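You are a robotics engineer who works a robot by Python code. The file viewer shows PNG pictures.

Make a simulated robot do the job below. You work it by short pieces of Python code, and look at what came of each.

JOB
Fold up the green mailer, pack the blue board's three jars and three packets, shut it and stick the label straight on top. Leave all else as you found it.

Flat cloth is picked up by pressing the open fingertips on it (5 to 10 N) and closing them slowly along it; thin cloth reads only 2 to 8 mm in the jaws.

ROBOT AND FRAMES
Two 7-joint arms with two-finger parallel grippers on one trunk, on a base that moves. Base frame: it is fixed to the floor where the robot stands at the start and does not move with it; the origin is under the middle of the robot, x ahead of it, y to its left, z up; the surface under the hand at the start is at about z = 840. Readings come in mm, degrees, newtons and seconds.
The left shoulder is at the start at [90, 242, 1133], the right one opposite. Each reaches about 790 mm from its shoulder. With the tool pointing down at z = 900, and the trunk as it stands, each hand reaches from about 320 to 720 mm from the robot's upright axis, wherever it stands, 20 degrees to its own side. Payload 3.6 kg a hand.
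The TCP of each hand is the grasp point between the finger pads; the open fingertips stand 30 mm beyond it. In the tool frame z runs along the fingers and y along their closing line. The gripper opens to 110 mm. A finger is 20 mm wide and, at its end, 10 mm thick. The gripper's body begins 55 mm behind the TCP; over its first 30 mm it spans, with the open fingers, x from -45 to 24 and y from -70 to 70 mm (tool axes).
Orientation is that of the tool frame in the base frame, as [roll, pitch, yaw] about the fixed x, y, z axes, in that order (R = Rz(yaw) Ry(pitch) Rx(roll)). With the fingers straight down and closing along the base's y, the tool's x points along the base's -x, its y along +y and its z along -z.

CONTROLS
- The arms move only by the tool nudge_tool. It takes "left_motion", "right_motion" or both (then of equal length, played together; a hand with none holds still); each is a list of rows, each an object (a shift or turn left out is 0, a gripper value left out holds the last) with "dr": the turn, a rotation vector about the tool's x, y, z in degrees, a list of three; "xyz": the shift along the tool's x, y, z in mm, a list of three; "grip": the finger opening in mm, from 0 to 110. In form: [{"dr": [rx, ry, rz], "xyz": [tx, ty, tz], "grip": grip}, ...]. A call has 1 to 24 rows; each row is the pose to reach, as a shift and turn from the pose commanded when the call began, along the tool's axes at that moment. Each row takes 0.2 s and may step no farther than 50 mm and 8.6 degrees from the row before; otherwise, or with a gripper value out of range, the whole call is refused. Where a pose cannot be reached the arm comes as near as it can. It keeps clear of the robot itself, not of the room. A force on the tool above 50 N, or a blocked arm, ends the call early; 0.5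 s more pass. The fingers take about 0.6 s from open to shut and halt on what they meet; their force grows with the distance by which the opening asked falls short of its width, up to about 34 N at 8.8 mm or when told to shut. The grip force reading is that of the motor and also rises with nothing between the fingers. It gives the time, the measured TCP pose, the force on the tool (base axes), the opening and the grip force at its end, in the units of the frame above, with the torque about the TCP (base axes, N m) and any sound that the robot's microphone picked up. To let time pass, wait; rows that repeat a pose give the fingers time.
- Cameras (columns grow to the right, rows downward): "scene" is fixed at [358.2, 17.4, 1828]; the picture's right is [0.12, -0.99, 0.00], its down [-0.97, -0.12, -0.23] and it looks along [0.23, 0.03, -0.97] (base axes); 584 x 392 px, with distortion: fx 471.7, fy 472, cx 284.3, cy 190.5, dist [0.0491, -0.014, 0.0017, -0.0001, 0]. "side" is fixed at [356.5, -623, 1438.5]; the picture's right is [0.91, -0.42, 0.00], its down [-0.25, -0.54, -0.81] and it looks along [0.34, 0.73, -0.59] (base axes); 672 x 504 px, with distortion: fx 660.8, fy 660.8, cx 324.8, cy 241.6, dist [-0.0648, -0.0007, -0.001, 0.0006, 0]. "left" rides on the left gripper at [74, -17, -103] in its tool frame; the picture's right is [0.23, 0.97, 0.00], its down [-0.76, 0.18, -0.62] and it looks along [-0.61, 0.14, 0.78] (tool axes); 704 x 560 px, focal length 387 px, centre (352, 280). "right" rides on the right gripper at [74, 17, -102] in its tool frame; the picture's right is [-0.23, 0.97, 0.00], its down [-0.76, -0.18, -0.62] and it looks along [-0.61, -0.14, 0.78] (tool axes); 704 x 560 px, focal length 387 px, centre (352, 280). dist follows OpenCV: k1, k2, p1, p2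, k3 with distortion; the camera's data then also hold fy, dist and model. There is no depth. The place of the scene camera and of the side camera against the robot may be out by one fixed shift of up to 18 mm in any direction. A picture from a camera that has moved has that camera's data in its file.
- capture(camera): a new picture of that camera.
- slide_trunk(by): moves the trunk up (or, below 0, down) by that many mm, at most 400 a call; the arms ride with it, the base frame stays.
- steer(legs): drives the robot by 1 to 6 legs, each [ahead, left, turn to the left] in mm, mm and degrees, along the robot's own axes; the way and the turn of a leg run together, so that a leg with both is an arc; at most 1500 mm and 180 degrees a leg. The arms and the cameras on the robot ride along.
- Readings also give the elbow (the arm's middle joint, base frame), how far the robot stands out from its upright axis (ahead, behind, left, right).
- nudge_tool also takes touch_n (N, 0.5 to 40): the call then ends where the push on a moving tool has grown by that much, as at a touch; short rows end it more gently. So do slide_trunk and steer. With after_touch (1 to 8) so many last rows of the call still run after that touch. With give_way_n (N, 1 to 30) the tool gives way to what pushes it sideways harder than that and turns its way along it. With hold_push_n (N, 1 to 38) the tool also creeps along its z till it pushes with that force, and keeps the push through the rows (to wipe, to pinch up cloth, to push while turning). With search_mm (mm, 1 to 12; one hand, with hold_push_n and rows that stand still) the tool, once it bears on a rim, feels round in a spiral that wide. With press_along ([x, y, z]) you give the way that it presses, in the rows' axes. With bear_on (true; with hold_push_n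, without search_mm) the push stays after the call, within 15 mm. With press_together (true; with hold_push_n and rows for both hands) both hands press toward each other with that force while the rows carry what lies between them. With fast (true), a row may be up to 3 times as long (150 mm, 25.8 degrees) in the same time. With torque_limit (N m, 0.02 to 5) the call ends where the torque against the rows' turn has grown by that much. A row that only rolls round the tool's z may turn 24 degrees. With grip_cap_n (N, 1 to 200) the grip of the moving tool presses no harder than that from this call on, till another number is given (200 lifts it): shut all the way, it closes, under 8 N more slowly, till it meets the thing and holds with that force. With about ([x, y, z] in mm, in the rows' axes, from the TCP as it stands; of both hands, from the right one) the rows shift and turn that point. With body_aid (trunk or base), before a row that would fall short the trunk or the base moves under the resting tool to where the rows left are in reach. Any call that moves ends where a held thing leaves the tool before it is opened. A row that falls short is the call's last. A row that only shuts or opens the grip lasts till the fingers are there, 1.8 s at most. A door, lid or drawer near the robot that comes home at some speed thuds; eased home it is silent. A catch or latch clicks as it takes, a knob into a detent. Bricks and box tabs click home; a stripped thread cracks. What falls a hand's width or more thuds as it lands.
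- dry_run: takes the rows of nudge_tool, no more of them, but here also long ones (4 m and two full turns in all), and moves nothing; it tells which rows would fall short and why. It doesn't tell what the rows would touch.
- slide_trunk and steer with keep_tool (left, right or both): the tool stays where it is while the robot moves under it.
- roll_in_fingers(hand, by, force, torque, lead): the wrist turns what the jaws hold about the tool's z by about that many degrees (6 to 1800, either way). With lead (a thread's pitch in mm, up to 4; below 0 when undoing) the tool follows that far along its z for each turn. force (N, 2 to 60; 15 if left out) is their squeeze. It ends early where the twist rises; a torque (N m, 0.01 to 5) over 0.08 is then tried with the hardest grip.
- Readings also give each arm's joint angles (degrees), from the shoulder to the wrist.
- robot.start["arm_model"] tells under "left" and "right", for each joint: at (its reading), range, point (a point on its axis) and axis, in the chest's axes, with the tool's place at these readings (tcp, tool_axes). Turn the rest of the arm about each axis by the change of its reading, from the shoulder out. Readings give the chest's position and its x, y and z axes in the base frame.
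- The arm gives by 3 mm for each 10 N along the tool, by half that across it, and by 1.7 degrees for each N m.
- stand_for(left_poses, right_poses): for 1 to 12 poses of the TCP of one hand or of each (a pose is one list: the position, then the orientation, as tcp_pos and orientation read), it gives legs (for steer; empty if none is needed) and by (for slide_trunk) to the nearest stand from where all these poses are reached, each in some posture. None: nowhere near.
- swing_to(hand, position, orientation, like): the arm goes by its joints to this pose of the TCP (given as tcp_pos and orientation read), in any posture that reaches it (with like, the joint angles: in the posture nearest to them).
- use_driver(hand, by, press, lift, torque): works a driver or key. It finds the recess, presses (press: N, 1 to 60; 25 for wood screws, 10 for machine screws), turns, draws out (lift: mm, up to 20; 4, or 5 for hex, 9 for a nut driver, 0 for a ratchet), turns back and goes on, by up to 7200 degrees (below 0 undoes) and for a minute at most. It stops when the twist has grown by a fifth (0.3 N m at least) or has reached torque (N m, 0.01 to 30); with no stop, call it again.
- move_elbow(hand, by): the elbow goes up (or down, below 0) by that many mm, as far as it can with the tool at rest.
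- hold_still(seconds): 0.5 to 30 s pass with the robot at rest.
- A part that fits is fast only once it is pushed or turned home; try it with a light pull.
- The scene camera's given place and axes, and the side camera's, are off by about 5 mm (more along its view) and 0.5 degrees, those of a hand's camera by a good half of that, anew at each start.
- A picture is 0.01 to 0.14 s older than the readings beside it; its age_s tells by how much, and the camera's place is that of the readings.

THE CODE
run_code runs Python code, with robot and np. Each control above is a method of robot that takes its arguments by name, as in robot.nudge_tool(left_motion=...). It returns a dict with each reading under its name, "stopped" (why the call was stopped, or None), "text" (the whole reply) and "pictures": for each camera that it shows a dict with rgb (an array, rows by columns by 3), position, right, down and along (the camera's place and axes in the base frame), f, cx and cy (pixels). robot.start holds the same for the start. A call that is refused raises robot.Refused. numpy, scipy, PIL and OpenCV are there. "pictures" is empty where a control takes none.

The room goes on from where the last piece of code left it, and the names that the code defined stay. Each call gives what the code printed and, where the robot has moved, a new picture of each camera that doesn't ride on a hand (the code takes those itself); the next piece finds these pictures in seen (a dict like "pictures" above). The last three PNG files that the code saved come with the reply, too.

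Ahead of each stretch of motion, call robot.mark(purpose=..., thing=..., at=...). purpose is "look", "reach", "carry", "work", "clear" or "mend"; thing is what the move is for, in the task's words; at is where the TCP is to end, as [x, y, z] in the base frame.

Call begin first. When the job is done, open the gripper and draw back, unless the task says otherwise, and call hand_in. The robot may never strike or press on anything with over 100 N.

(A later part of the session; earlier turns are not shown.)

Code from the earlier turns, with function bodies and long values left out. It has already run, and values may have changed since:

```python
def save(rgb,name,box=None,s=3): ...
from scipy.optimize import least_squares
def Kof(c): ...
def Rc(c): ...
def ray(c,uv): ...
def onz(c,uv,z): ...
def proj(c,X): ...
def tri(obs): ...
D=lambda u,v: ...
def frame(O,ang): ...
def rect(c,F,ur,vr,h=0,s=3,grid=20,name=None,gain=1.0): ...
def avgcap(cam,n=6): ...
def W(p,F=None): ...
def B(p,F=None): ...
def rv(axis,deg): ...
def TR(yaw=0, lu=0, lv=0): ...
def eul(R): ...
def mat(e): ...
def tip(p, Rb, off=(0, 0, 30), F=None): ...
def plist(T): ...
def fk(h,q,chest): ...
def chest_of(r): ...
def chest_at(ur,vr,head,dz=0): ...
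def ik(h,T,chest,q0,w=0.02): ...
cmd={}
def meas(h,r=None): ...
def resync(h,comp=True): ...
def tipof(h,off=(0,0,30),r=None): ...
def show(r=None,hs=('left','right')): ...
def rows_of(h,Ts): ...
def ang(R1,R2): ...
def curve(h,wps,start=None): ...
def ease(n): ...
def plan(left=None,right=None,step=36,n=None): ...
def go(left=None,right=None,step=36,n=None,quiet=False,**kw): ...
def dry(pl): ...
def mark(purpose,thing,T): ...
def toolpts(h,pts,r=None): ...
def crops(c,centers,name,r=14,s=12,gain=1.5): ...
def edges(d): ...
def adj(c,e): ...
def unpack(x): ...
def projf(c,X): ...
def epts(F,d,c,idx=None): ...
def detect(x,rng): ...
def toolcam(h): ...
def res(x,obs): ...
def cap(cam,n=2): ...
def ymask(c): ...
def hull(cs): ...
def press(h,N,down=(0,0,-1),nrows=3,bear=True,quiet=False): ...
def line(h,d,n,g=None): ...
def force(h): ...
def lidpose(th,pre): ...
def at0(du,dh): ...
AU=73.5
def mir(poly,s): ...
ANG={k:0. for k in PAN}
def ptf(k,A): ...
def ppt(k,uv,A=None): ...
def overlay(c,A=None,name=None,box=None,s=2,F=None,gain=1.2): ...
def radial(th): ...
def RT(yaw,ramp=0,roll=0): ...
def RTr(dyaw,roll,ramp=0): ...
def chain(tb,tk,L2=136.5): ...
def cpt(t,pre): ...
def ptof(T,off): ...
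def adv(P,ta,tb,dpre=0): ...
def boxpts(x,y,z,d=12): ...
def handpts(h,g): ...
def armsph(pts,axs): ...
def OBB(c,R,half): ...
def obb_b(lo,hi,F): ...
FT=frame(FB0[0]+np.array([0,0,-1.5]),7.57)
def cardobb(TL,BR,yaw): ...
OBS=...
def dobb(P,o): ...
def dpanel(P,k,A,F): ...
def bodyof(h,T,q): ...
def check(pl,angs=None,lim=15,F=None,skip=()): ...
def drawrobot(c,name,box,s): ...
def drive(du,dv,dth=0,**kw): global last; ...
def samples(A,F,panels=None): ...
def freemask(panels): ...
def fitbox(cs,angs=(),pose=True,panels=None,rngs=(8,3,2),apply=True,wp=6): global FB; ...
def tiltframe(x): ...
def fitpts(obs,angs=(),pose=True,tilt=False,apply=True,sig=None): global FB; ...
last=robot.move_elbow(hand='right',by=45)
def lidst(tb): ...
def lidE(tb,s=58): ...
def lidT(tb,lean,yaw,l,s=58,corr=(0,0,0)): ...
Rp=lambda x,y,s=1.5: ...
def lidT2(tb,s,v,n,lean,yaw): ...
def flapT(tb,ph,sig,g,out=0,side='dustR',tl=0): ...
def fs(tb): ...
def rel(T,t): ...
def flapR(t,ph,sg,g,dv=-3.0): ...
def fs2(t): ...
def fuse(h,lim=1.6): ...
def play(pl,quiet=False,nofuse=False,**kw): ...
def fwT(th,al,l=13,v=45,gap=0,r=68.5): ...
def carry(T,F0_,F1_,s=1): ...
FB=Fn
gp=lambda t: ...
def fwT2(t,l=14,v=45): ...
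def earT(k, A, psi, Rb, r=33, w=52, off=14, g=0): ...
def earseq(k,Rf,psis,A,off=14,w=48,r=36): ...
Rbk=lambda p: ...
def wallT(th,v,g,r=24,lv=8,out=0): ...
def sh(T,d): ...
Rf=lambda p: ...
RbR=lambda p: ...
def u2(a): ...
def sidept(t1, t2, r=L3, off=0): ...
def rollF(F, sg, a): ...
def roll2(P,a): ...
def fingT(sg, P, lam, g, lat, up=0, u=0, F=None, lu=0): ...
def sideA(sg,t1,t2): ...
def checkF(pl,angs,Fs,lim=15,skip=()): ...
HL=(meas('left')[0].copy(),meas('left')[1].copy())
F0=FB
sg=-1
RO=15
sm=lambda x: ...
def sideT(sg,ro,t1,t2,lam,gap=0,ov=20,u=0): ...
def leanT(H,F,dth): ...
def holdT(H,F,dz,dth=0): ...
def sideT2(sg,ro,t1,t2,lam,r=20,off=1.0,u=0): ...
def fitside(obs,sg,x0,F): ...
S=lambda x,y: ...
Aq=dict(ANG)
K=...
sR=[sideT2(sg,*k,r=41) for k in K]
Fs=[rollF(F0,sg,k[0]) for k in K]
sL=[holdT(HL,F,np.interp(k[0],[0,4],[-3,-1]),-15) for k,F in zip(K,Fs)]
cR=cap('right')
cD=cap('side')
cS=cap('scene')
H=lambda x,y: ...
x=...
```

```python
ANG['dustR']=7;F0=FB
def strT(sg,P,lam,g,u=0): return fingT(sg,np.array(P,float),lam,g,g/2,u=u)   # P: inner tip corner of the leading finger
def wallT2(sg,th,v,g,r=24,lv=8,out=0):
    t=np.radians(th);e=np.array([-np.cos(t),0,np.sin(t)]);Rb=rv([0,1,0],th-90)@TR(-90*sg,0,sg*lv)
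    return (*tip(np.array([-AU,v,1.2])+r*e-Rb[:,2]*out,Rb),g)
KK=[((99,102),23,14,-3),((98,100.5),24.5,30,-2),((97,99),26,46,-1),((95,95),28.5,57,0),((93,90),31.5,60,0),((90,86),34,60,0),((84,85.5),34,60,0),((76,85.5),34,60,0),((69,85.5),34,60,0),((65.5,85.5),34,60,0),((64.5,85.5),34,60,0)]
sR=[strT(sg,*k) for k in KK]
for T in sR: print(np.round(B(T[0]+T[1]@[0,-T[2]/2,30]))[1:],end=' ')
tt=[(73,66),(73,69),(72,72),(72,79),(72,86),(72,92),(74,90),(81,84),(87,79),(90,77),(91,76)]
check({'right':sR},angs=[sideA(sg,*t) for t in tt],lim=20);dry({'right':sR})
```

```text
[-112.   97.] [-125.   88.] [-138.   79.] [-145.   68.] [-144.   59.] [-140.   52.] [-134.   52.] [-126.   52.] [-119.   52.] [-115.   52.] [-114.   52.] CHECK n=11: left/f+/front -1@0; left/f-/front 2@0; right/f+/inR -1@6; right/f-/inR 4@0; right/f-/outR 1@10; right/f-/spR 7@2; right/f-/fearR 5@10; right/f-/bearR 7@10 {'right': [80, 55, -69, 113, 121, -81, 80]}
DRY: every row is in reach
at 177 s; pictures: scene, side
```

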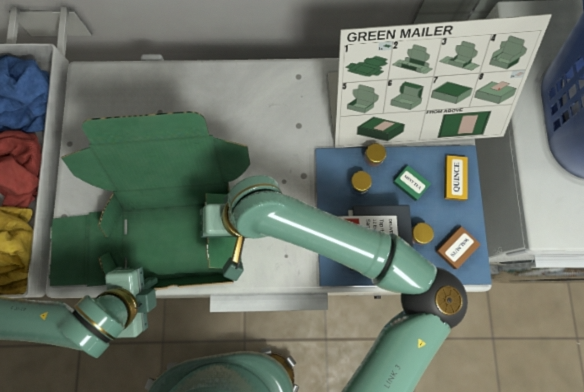

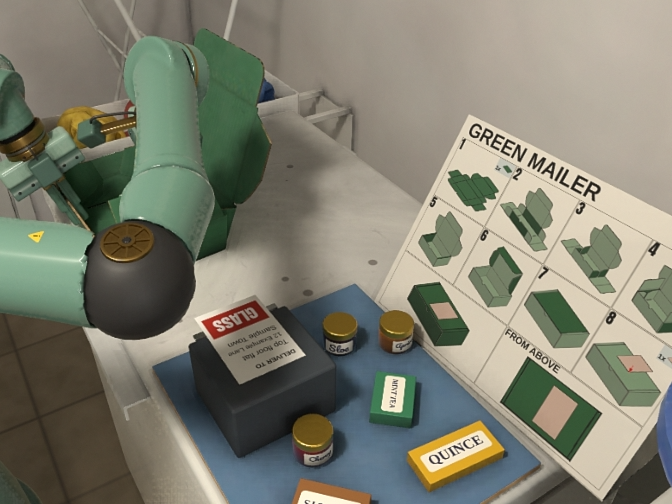

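```python
KK=[((99,102),23,14,-3),((98,100.5),24.5,30,-2),((97,99),26,46,-1),((96,97.5),27.5,58,0),((95,94.5),29.5,61,0),((93,90),31.5,61,0),((90,86),34,60,0),((84,85.5),34,60,0),((76,85.5),34,60,0),((69,85.5),34,60,0),((65.5,85.5),34,60,0),((64.5,85.5),34,60,0)]
sR=[strT(sg,*k) for k in KK]
mark('work','right side wall of the green mailer',sR[-1]);play({'right':sR},nofuse=True,grip_cap_n=200)
ANG.update(sideA(sg,90,77));ANG.update(fearR=90,bearR=90)
cR=cap('right');overlay(cR,name='a.png',s=1.4);cS=cap('scene');overlay(cS,name='c.png',box=(30,90,380,350),s=3)
```

```text
t 179.5 stopped: None
   left tip [-80.8  46.3  22.3] z [0.3, -0.15, -0.94] F [-0.7  1.7  6.8] w 2.7 gf 34.1 q [81, 20, -82, 126, 95, -117, 44] dcmd [1.7 1.9 1.3]
   right tip [  0.4 -90.1  70. ] z [-0.0, 0.56, -0.83] F [ 0.1 -1.   1.7] w 59.6 gf 0.1 q [80, 55, -69, 113, 122, -81, 80] dcmd [ 0.4 -0.8  1.2]
   >> right joints allow a turn about the tool's z of: [100.0, -290.0] | stops so far: 1, the hardest at 76 N
at 179 s; pictures: scene, side, a.png, c.png
```

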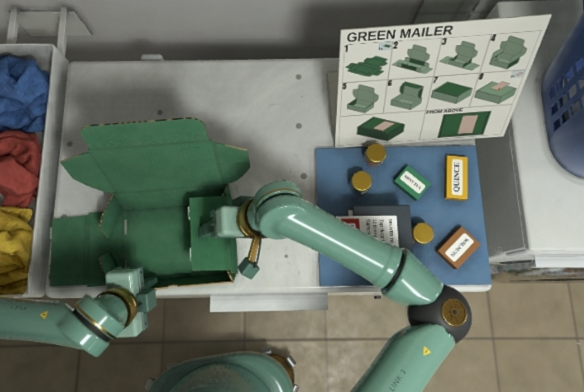

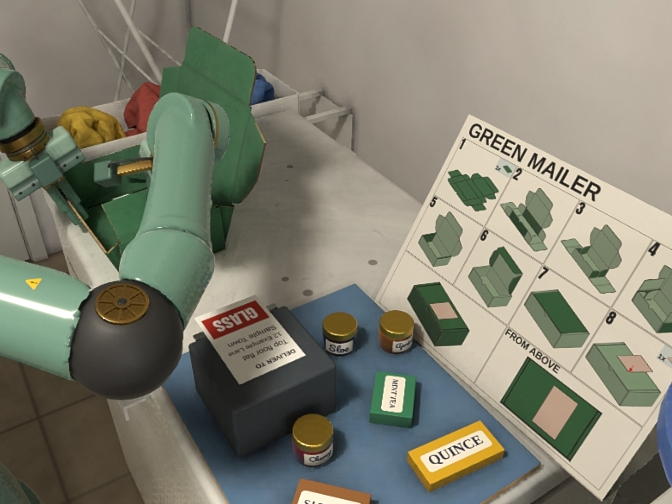

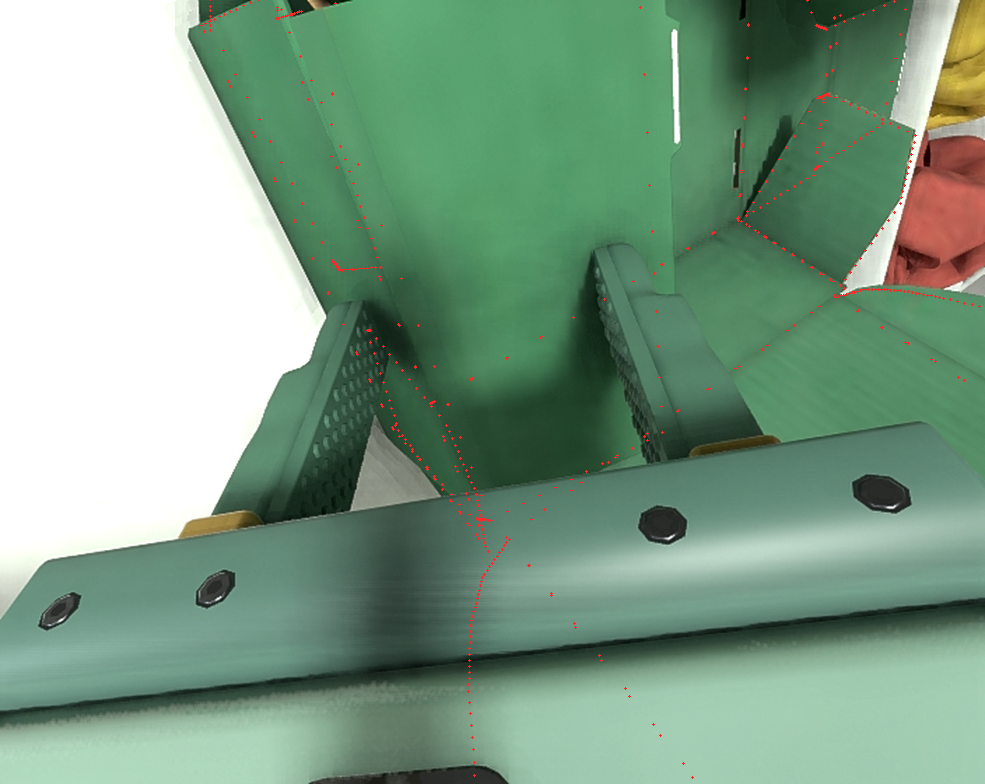

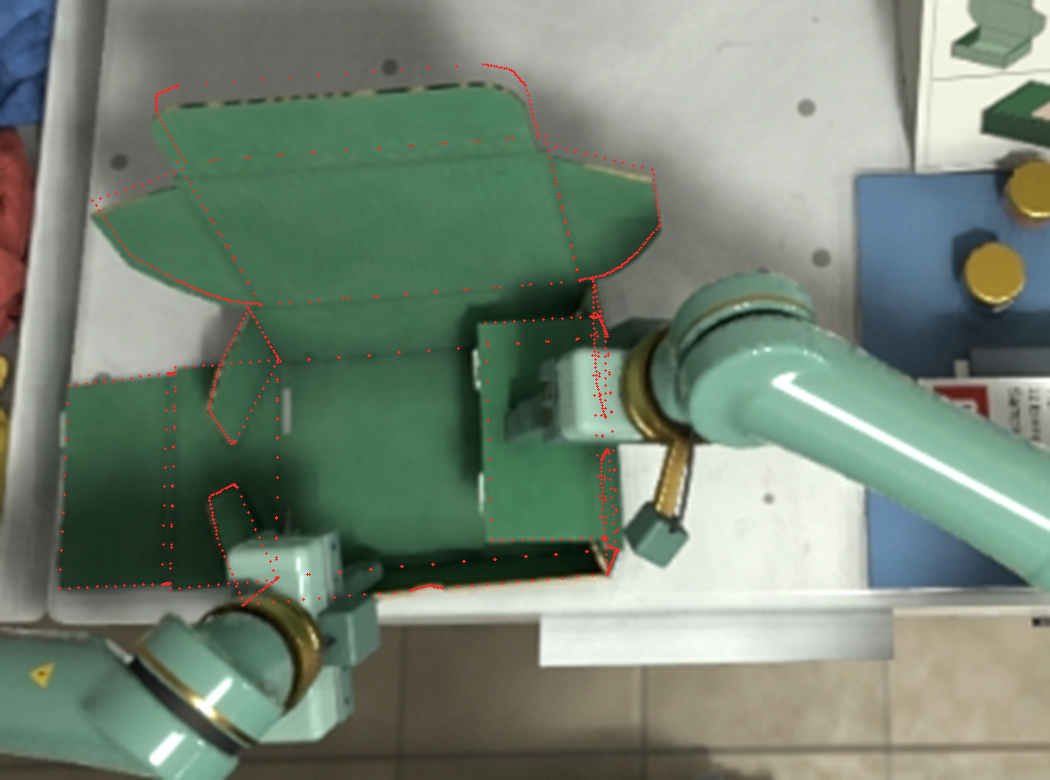

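```python
ANG['back']=71
wl=[(*tip([0,-108,98],TR(0,0,-30)),56),(*tip([-6,-118,138],TR(12,-2,-22)),44),(*tip([-48,-104,154],TR(42,-8,-15)),34),(*tip([-100,-76,122],TR(76,-15,-10)),32),wallT2(-1,73,-64,32,out=62),wallT2(-1,73,-64,32)]
pl=plan(right=wl,step=26);n=len(pl['right'])
print(n,[np.round(B(T[0]+T[1][:,2]*30)).tolist() for T in pl['right']])
check(pl,angs=[sideA(sg,np.interp(i,[0,5],[90,48]),np.interp(i,[0,5],[75,33])) for i in range(n)],lim=20);dry(pl)
```

```text
27 [[0.0, -95.0, 76.0], [0.0, -105.0, 92.0], [-1.0, -111.0, 109.0], [-3.0, -115.0, 124.0], [-5.0, -117.0, 135.0], [-8.0, -118.0, 140.0], [-12.0, -117.0, 144.0], [-18.0, -115.0, 147.0], [-24.0, -113.0, 150.0], [-32.0, -110.0, 152.0], [-39.0, -108.0, 153.0], [-46.0, -105.0, 154.0], [-53.0, -102.0, 154.0], [-62.0, -98.0, 152.0], [-71.0, -94.0, 149.0], [-80.0, -89.0, 144.0], [-88.0, -85.0, 140.0], [-95.0, -81.0, 134.0], [-99.0, -78.0, 128.0], [-100.0, -76.0, 122.0], [-100.0, -75.0, 114.0], [-99.0, -74.0, 104.0], [-99.0, -73.0, 92.0], [-98.0, -72.0, 76.0], [-91.0, -68.0, 53.0], [-84.0, -65.0, 33.0], [-81.0, -64.0, 24.0]]
CHECK n=27: left/f+/front -1@0; left/f-/front 2@0; right/f+/inR 2@2; right/f-/fearR 11@0; right/f-/bearR 11@0; right/f-/outR 5@0; right/f-/spR 7@1; right/f-/inR -0@4; right/IK -3@22; hands 12@26; right/f-/front 15@24; right/f+/front 17@26; right/f+/table 15@26 {'right': [78, 40, -77, 138, 97, -117, 44]}
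DRY: every row is in reach
at 179 s; pictures: scene, side
```

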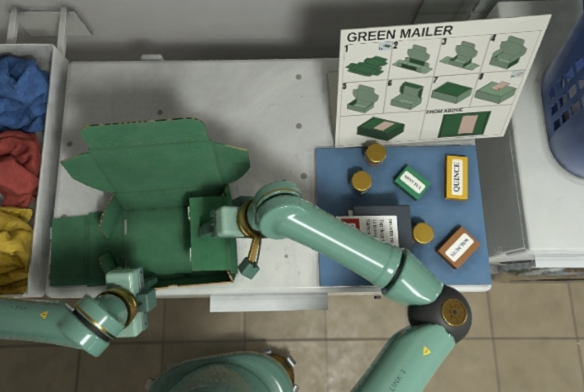

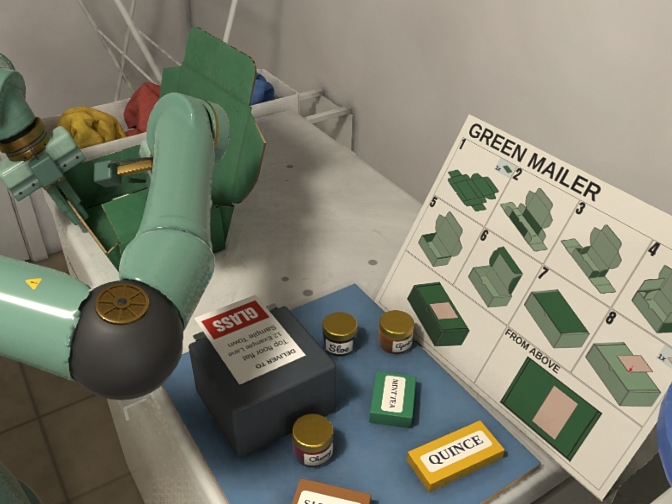

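```python
wl=[(*tip([0,-108,98],TR(0,0,-30)),56),(*tip([-6,-118,138],TR(12,-2,-22)),44),(*tip([-48,-104,154],TR(42,-6,-15)),34),(*tip([-96,-79,122],TR(76,-12,-10)),32),wallT2(-1,73,-67,32,out=62),wallT2(-1,73,-67,32)]
pl=plan(right=wl,step=29);n=len(pl['right'])
check(pl,angs=[sideA(sg,np.interp(i,[0,5],[90,48]),np.interp(i,[0,5],[75,33])) for i in range(n)],lim=15)
mark('reach','front wall of the green mailer',wl[-1]);play(pl)
ANG.update(sideA(sg,48,33));ANG.update(fearR=75,bearR=75)
cR=cap('right');cS=cap('scene',4);cD=cap('side',3)
fitbox([cS,cD],angs=('lid','back','front','outR','inR'),rngs=(10,5,2))
overlay(cR,name='a.png',s=1.4);overlay(cD,name='b.png',box=(0,0,450,400),s=2.5);overlay(cS,name='c.png',box=(30,90,380,350),s=3);show()
```

```text
CHECK n=25: left/f+/front -1@0; left/f-/front 2@0; right/f+/inR 2@2; right/f-/fearR 11@0; right/f-/bearR 12@0; right/f-/outR 6@0; right/f-/spR 9@1; right/f-/inR -1@4; right/IK -4@21; hands 14@24; right/f+/table 15@24 {'right': [77, 40, -76, 138, 97, -118, 44]}
t 185.1 stopped: None
   left tip [-81.2  46.3  22.2] z [0.3, -0.15, -0.94] F [-0.7  0.4  5.5] w 2.7 gf 33.9 q [81, 20, -82, 126, 95, -117, 43] dcmd [1.2 1.9 1.2]
   right tip [-77.8 -67.1  24.5] z [0.29, 0.14, -0.95] F [-0.2 -1.4 -0.7] w 32.2 gf 0.1 q [76, 40, -76, 138, 97, -118, 44] dcmd [2.8 0.  0.4]
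   >> right joints allow a turn about the tool's z of: [130.0, -220.0] | stops so far: 1, the hardest at 76 N
fit [121, 92] d [-0.7 -1.2 -0.2] centre [-50.1   3.4] yaw 3.36 {'lid': np.float64(1.8), 'back': np.float64(70.0), 'front': np.float64(72.8), 'outR': np.float64(43.4), 'inR': np.float64(19.8)} rms 0.63
t 185.1 stopped: None
   left tip [-80.7  47.2  22.2] z [0.3, -0.15, -0.94] F [-0.7  0.4  5.5] w 2.7 gf 33.9 q [81, 20, -82, 126, 95, -117, 43] dcmd [1.2 1.9 1.2]
   right tip [-76.9 -66.1  24.5] z [0.29, 0.14, -0.95] F [-0.2 -1.4 -0.7] w 32.2 gf 0.1 q [76, 40, -76, 138, 97, -118, 44] dcmd [1.8 0.  0.2]
   >> right joints allow a turn about the tool's z of: [130.0, -220.0] | stops so far: 1, the hardest at 76 N
at 185 s; pictures: scene, side, a.png, b.png, c.png
```

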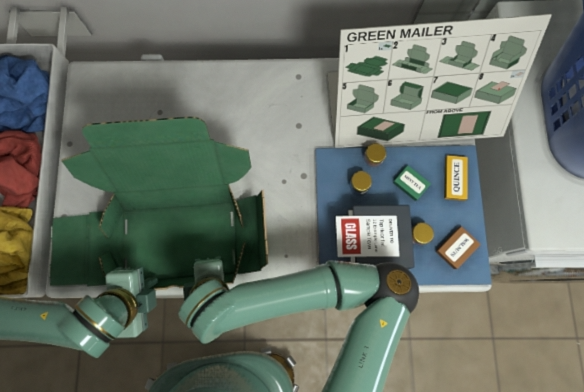

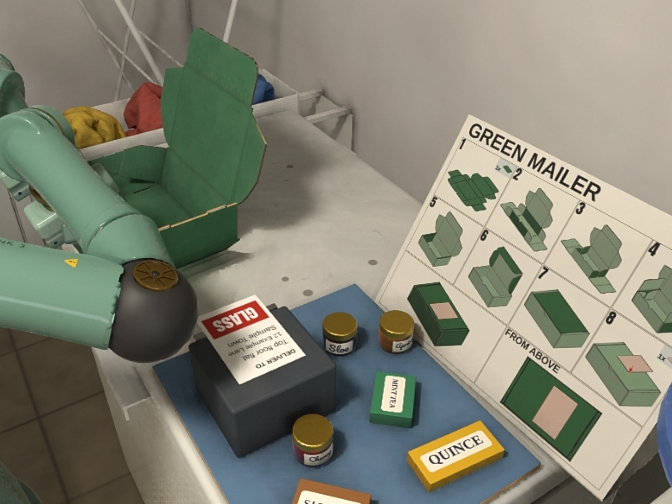

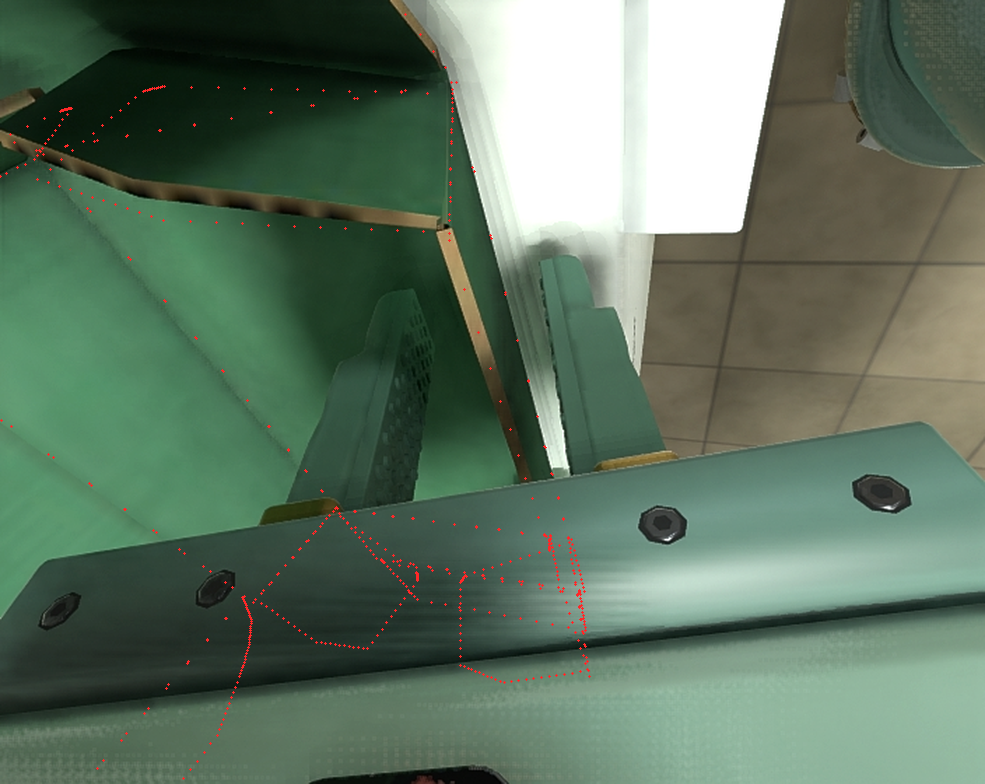

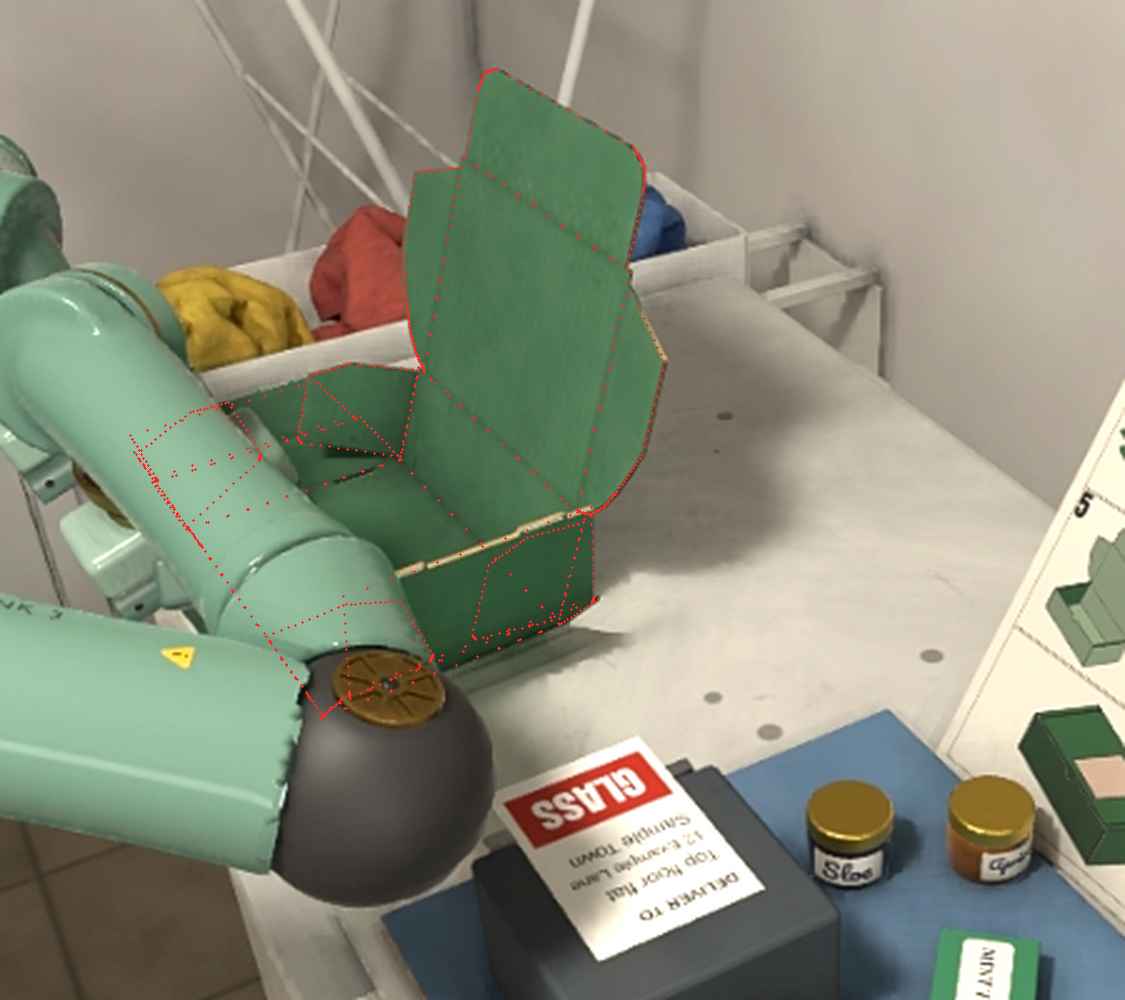

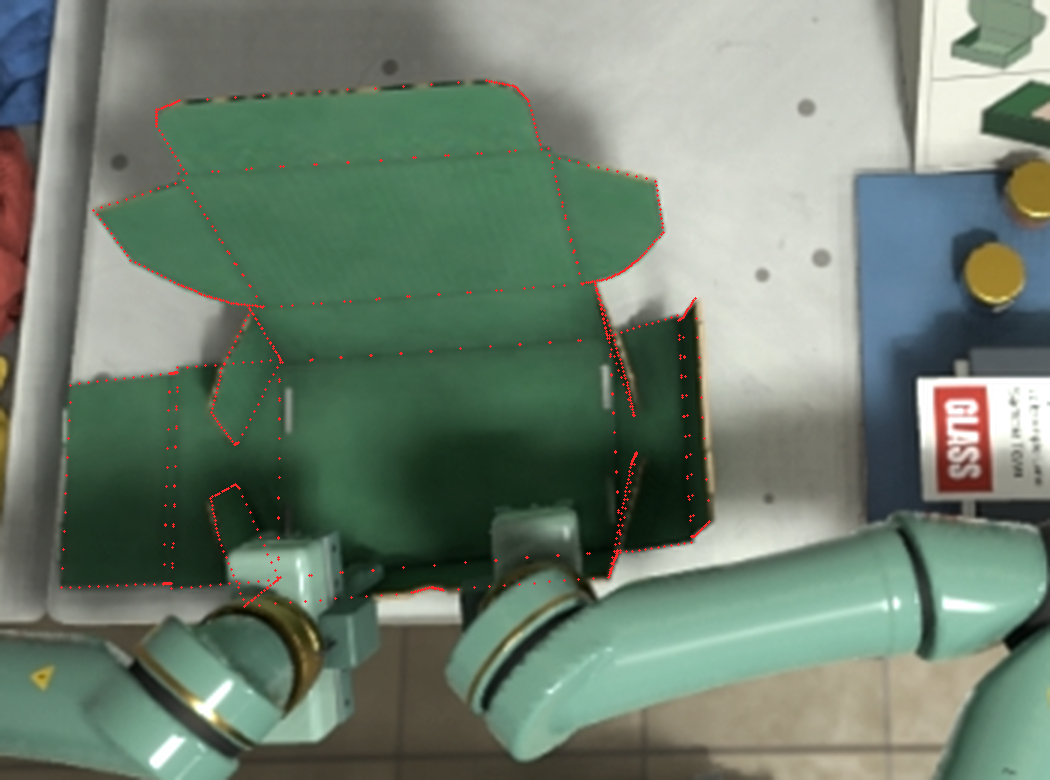

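```python
mark('work','front wall of the green mailer',cmd['right'])
T=sh(cmd['right'],[-2.2,0,-0.6]);play({'right':[(T[0],T[1],14),(T[0],T[1],0),(T[0],T[1],0),(T[0],T[1],0)]},nofuse=True,grip_cap_n=200)
F0=FB;HR=(cmd['right'][0].copy(),cmd['right'][1].copy());sg=1;ANG.update(sideA(-1,43,36))
F1=(F0[0]+F0[1]@[42,0,0],F0[1])
def hold(H,F,dz,dth=0):
    p,R=carry(leanT(H,F0,dth),F0,F);return (p+[0,0,dz],R)
wl=[wallT2(1,72.5,47,30,out=0),wallT2(1,72.5,47,32,out=58)]
FB=F1
wl+=[(*tip([-110,110,112],TR(-68,-10,14)),16),(*tip([-45,205,122],TR(-28,-3,22)),0),(*tip([0,272,104],TR(0,0,25)),0),fingT(sg,roll2(sidept(0,0),RO)+[12,0],25,0,11,up=22)]
FB=F0
sL=plan(left=wl[1:],n=23)['left'];n=len(sL)
print([np.round(B(T[0]+T[1][:,2]*30)).tolist() for T in sL])
sf=sm((np.arange(n)-4)/10);al=RO*sm((np.arange(n)-13.5)/8)
Fs=[rollF((F0[0]+F0[1]@[42*s,0,0],F0[1]),sg,a) for s,a in zip(sf,al)]
sR=[hold(HR,F,0.3 if i>3 else 0) for i,F in enumerate(Fs)]
checkF({'left':sL,'right':sR},[{} for i in range(n)],Fs,lim=25);dry({'left':sL,'right':sR});print(B(last['right_elbow'],FT))
```

```text
t 186.2 stopped: None
   left tip [-80.3  47.3  22.2] z [0.3, -0.15, -0.94] F [0.9 1.1 7.4] w 2.7 gf 34.1 q [81, 20, -82, 125, 95, -117, 43] dcmd [1.9 1.9 1.3]
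   right tip [-80.5 -66.1  24. ] z [0.29, 0.14, -0.95] F [-0.9 -3.   0.3] w 2.6 gf 33.6 q [76, 41, -76, 139, 97, -118, 44] dcmd [ 0.2 -0.2  0.3]
   >> right joints allow a turn about the tool's z of: [130.0, -220.0] | stops so far: 1, the hardest at 76 N
[[-86.0, 47.0, 32.0], [-93.0, 50.0, 56.0], [-98.0, 55.0, 79.0], [-96.0, 61.0, 89.0], [-91.0, 72.0, 98.0], [-84.0, 84.0, 104.0], [-76.0, 98.0, 109.0], [-68.0, 110.0, 112.0], [-61.0, 122.0, 114.0], [-53.0, 134.0, 116.0], [-44.0, 147.0, 118.0], [-36.0, 159.0, 119.0], [-27.0, 172.0, 120.0], [-18.0, 184.0, 121.0], [-9.0, 197.0, 122.0], [0.0, 210.0, 122.0], [10.0, 226.0, 121.0], [21.0, 243.0, 119.0], [30.0, 259.0, 115.0], [38.0, 269.0, 110.0], [42.0, 271.0, 102.0], [42.0, 262.0, 82.0], [42.0, 256.0, 72.0]]
CHECK n=23: left/f+/front 1@0; left/f-/front 6@0; right/f+/table 19@0; right/f+/base 22@0; right/f+/front 1@4; right/f-/table 23@0; right/f-/base 22@0; right/f-/front 1@0; hands 12@0; left/f-/inL 9@22; left/f+/inL 23@22; left/f+/cloths 20@22 {'left': [86, 48, -70, 91, 132, -101, 68], 'right': [65, 50, -61, 134, 89, -95, 19]}
DRY: every row is in reach
[-157.3 -385.8  175.9]
at 186 s; pictures: scene, side
```

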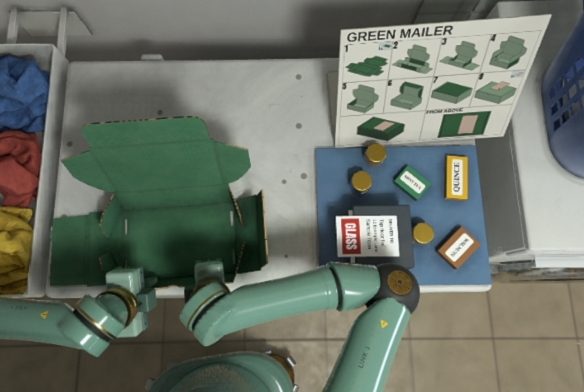

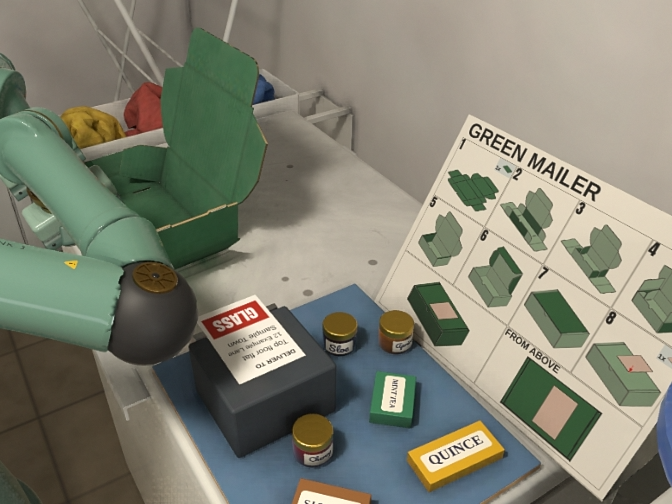

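```python
def armclear(h,Ts,names):
    q=last[h+'_joint angles'];out=[]
    for T in Ts:
        Bd,q,e=bodyof(h,T,q);out.append([int((dobb(Bd['arm'][0],OBS[o])-Bd['arm'][1]).min()) for o in names])
    pts=fk(h,q,chest_of(last))[2];print(h,names,np.array(out).min(0),'end',out[-1],'elbow',B(pts[3],FT))
armclear('right',sR,['label','stand','board']);armclear('left',sL,['cloths','basket'])
```

```text
right ['label', 'stand', 'board'] [ 45  36 102] end [67, 52, 104] elbow [-203.7 -434.8  162.6]
left ['cloths', 'basket'] [ 65 112] end [102, 159] elbow [-284.3  484.5  232.8]
at 186 s; pictures: none, as the robot has not moved
```

```python
T=sh(cmd['left'],[0.5,1,2]);sL2=[(T[0],T[1],26)]+[(p,R,max(g,30) if i<3 else g) for i,(p,R,g) in enumerate(sL)];sR2=[sR[0]]+sR
mark('reach','left side flap of the green mailer',sL2[-1]);play({'left':sL2,'right':sR2})
FB=F1;F15=rollF(F1,sg,RO)
print(B(last['right_elbow'],FT),B(last['left_elbow'],FT));show()
cL=cap('left');overlay(cL,name='a.png',s=1.4,F=F15);cD=cap('side');overlay(cD,name='b.png',box=(0,0,450,400),s=2.5,F=F15);cS=cap('scene');overlay(cS,name='c.png',box=(10,70,360,330),s=3,F=F15)
```

```text
t 192.1 stopped: None
   left tip [ 41.1 258.9  71.3] z [0.0, -0.42, -0.91] F [ 0.3 -0.7 -0.1] w 0.1 gf 26.2 q [86, 49, -70, 92, 132, -101, 68] dcmd [-0.9  2.7 -1. ]
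   right tip [-36.6 -74.9  35.6] z [0.28, 0.38, -0.88] F [ 0.5 -0.3  0.3] w 2.7 gf 34.6 q [66, 51, -61, 134, 90, -95, 18] dcmd [ 2.3 -0.9 -0. ]
   >> left joints allow a turn about the tool's z of: [280.0, -140.0] | right joints allow a turn about the tool's z of: [150.0, -190.0] | stops so far: 1, the hardest at 76 N
[-202.5 -439.2  162.3] [-284.7  488.5  231.1]
t 192.1 stopped: None
   left tip [ -0.9 258.9  71.3] z [0.0, -0.42, -0.91] F [ 0.3 -0.7 -0.1] w 0.1 gf 26.2 q [86, 49, -70, 92, 132, -101, 68] dcmd [-0.1  0.2 -0.1]
   right tip [-78.6 -74.9  35.6] z [0.28, 0.38, -0.88] F [ 0.5 -0.3  0.3] w 2.7 gf 34.6 q [66, 51, -61, 134, 90, -95, 18] dcmd [ 1.5 -0.6 -0. ]
   >> left joints allow a turn about the tool's z of: [280.0, -140.0] | right joints allow a turn about the tool's z of: [150.0, -190.0] | stops so far: 1, the hardest at 76 N
at 192 s; pictures: scene, side, a.png, b.png, c.png
```

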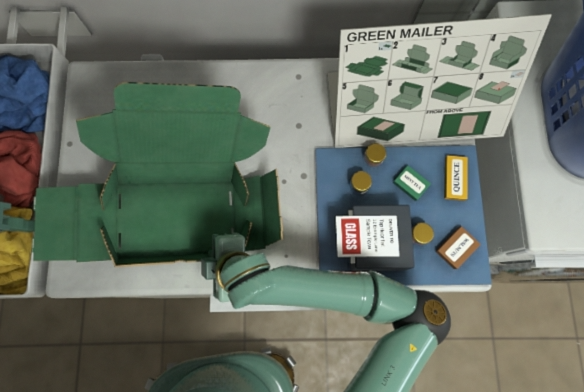

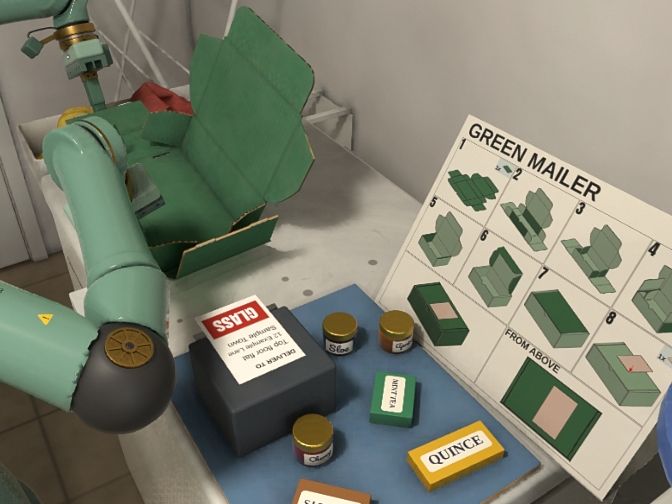

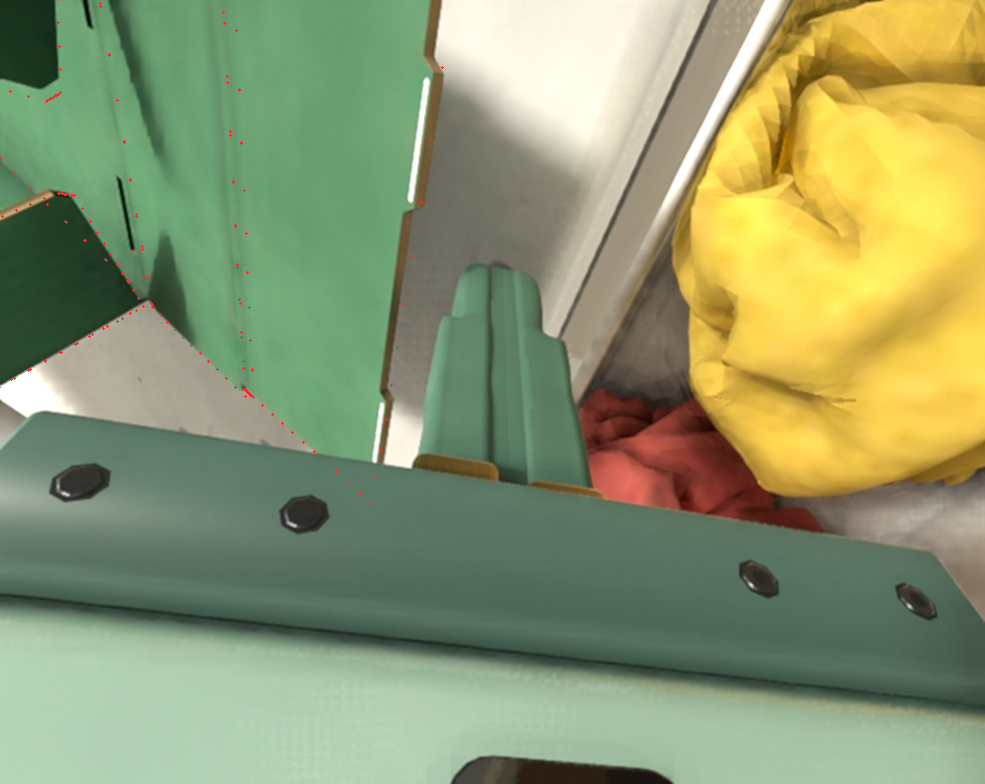

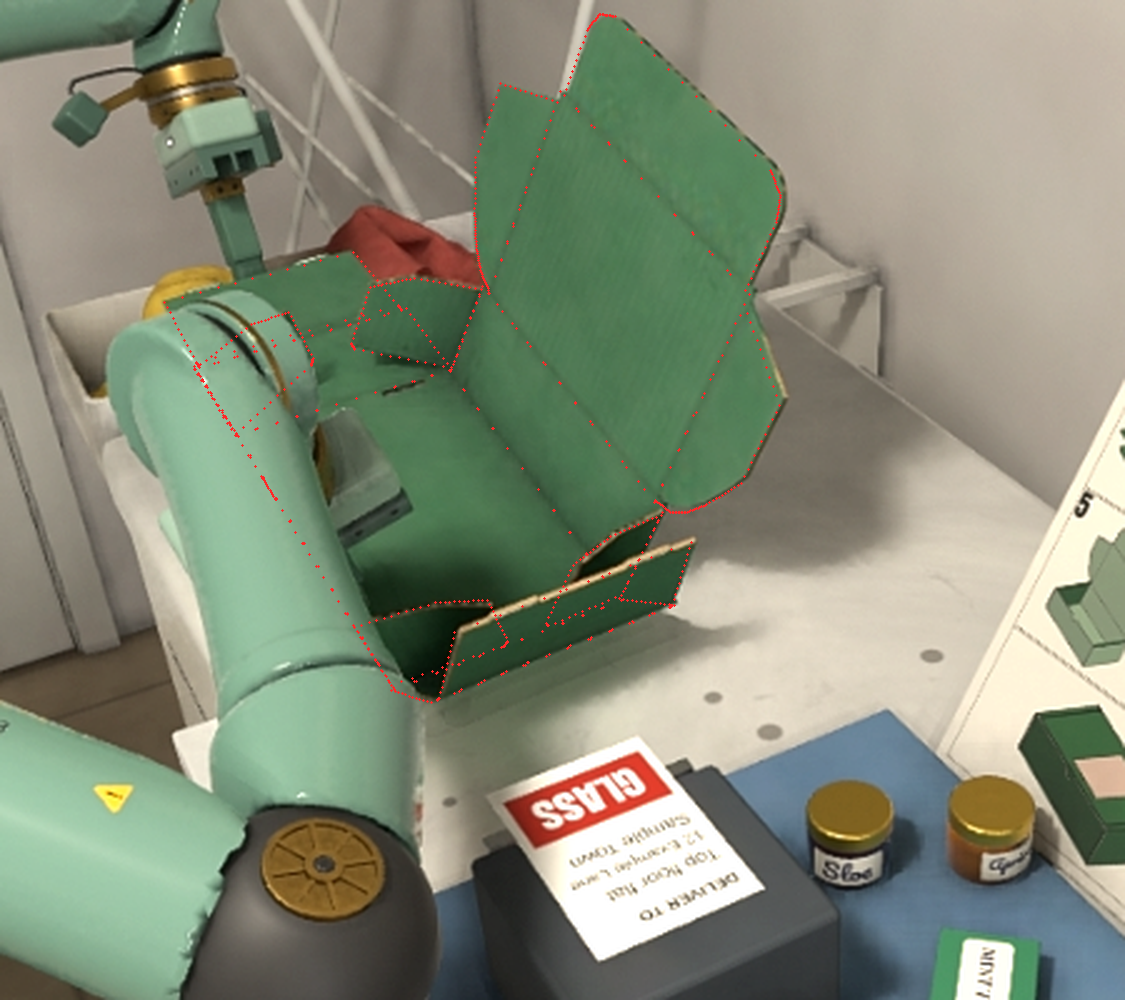

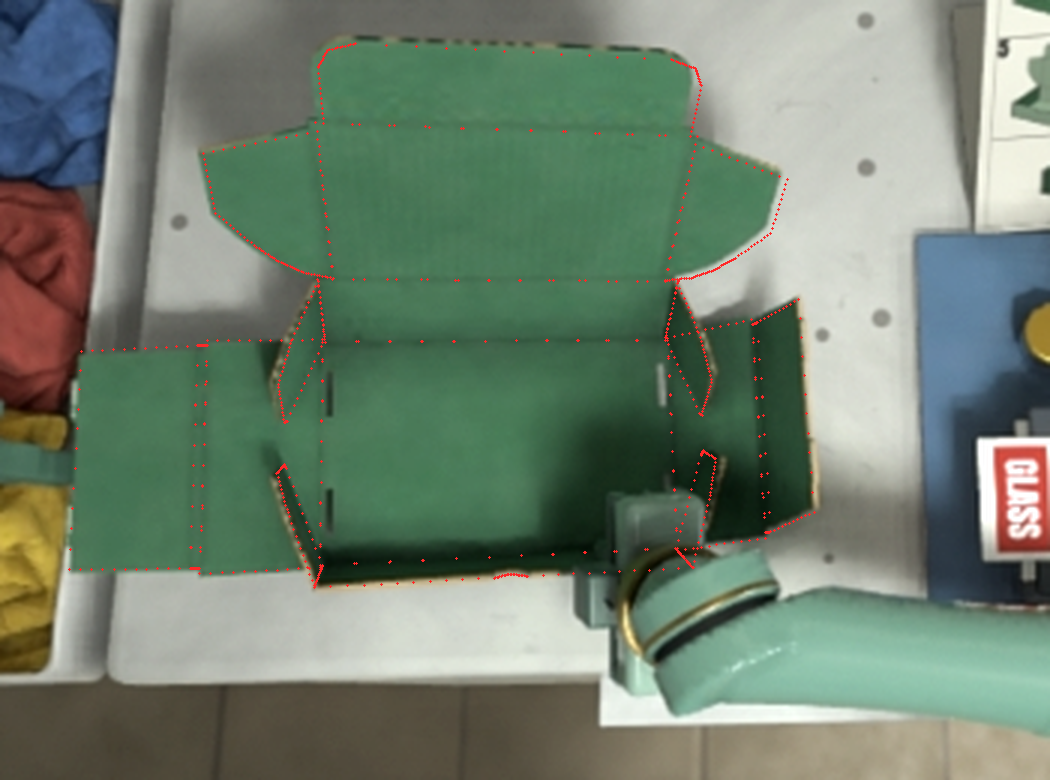

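```python
K=[(15,0,0,25,8,22),(14.7,.2,1,25,3,22),(13.8,.6,4,25,1,22),(12.2,1.5,13,25,0,23),(10.2,3,24,25,0,24),(8,5,34,25,0,25),(5.8,8,43,25,0,26),(3.6,13,50,25,0,26),(1.8,20,54,25,0,26),(.6,28,56,25,0,26),(0,37,57,25,0,26),(0,46,58,25,0,26),(0,55,60,25,0,26),(0,63,62,25,0,26),(0,69,64,25,0,26),(0,72,66,25,0,26)]
sL=[sideT(sg,*k) for k in K];Fs=[rollF(F1,sg,k[0]) for k in K]
sR=[hold(HR,F,np.interp(k[0],[0,4],[-2.5,-0.5])) for k,F in zip(K,Fs)]
print([np.round(B(T[0]+T[1][:,2]*30))[1:].tolist() for T in sL])
checkF({'left':sL,'right':sR},[sideA(sg,k[1],k[2]) for k in K],Fs,lim=18)
mark('work','left side wall of the green mailer',sL[-1]);play({'left':sL,'right':sR},nofuse=True)
ANG.update(sideA(sg,72,66));ANG.update(fearL=84,bearL=84)
cL=cap('left');overlay(cL,name='a.png',s=1.4);cD=cap('side');overlay(cD,name='b.png',box=(0,0,450,400),s=2.5);cS=cap('scene');overlay(cS,name='c.png',box=(10,70,360,330),s=3)
```

```text
[[252.0, 72.0], [247.0, 72.0], [246.0, 71.0], [242.0, 72.0], [237.0, 74.0], [230.0, 73.0], [221.0, 71.0], [211.0, 71.0], [203.0, 73.0], [193.0, 77.0], [180.0, 84.0], [165.0, 92.0], [148.0, 97.0], [132.0, 98.0], [121.0, 98.0], [114.0, 96.0]]
CHECK n=16: left/f-/inL -1@7; right/f+/front 1@0; right/f-/front 0@10; left/f+/inL 4@15; right/f+/table 16@10 {'left': [92, 31, -74, 92, 126, -97, 85], 'right': [76, 40, -74, 130, 96, -114, 34]}
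t 195.9 stopped: None
   left tip [ -2.4 111.7  96.7] z [0.0, -0.42, -0.91] F [0.5 0.3 2.7] w 0.1 gf 26.7 q [92, 31, -73, 93, 126, -97, 85] dcmd [-2.5 -2.4  0.5]
   right tip [-81.6 -66.8  22.5] z [0.29, 0.14, -0.95] F [-0.9 -2.9  6.6] w 2.7 gf 33.4 q [76, 40, -74, 131, 96, -114, 35] dcmd [-0.9 -0.7  1.2]
   >> left joints allow a turn about the tool's z of: [290.0, -130.0] | right joints allow a turn about the tool's z of: [130.0, -210.0] | stops so far: 1, the hardest at 76 N
at 196 s; pictures: scene, side, a.png, b.png, c.png
```

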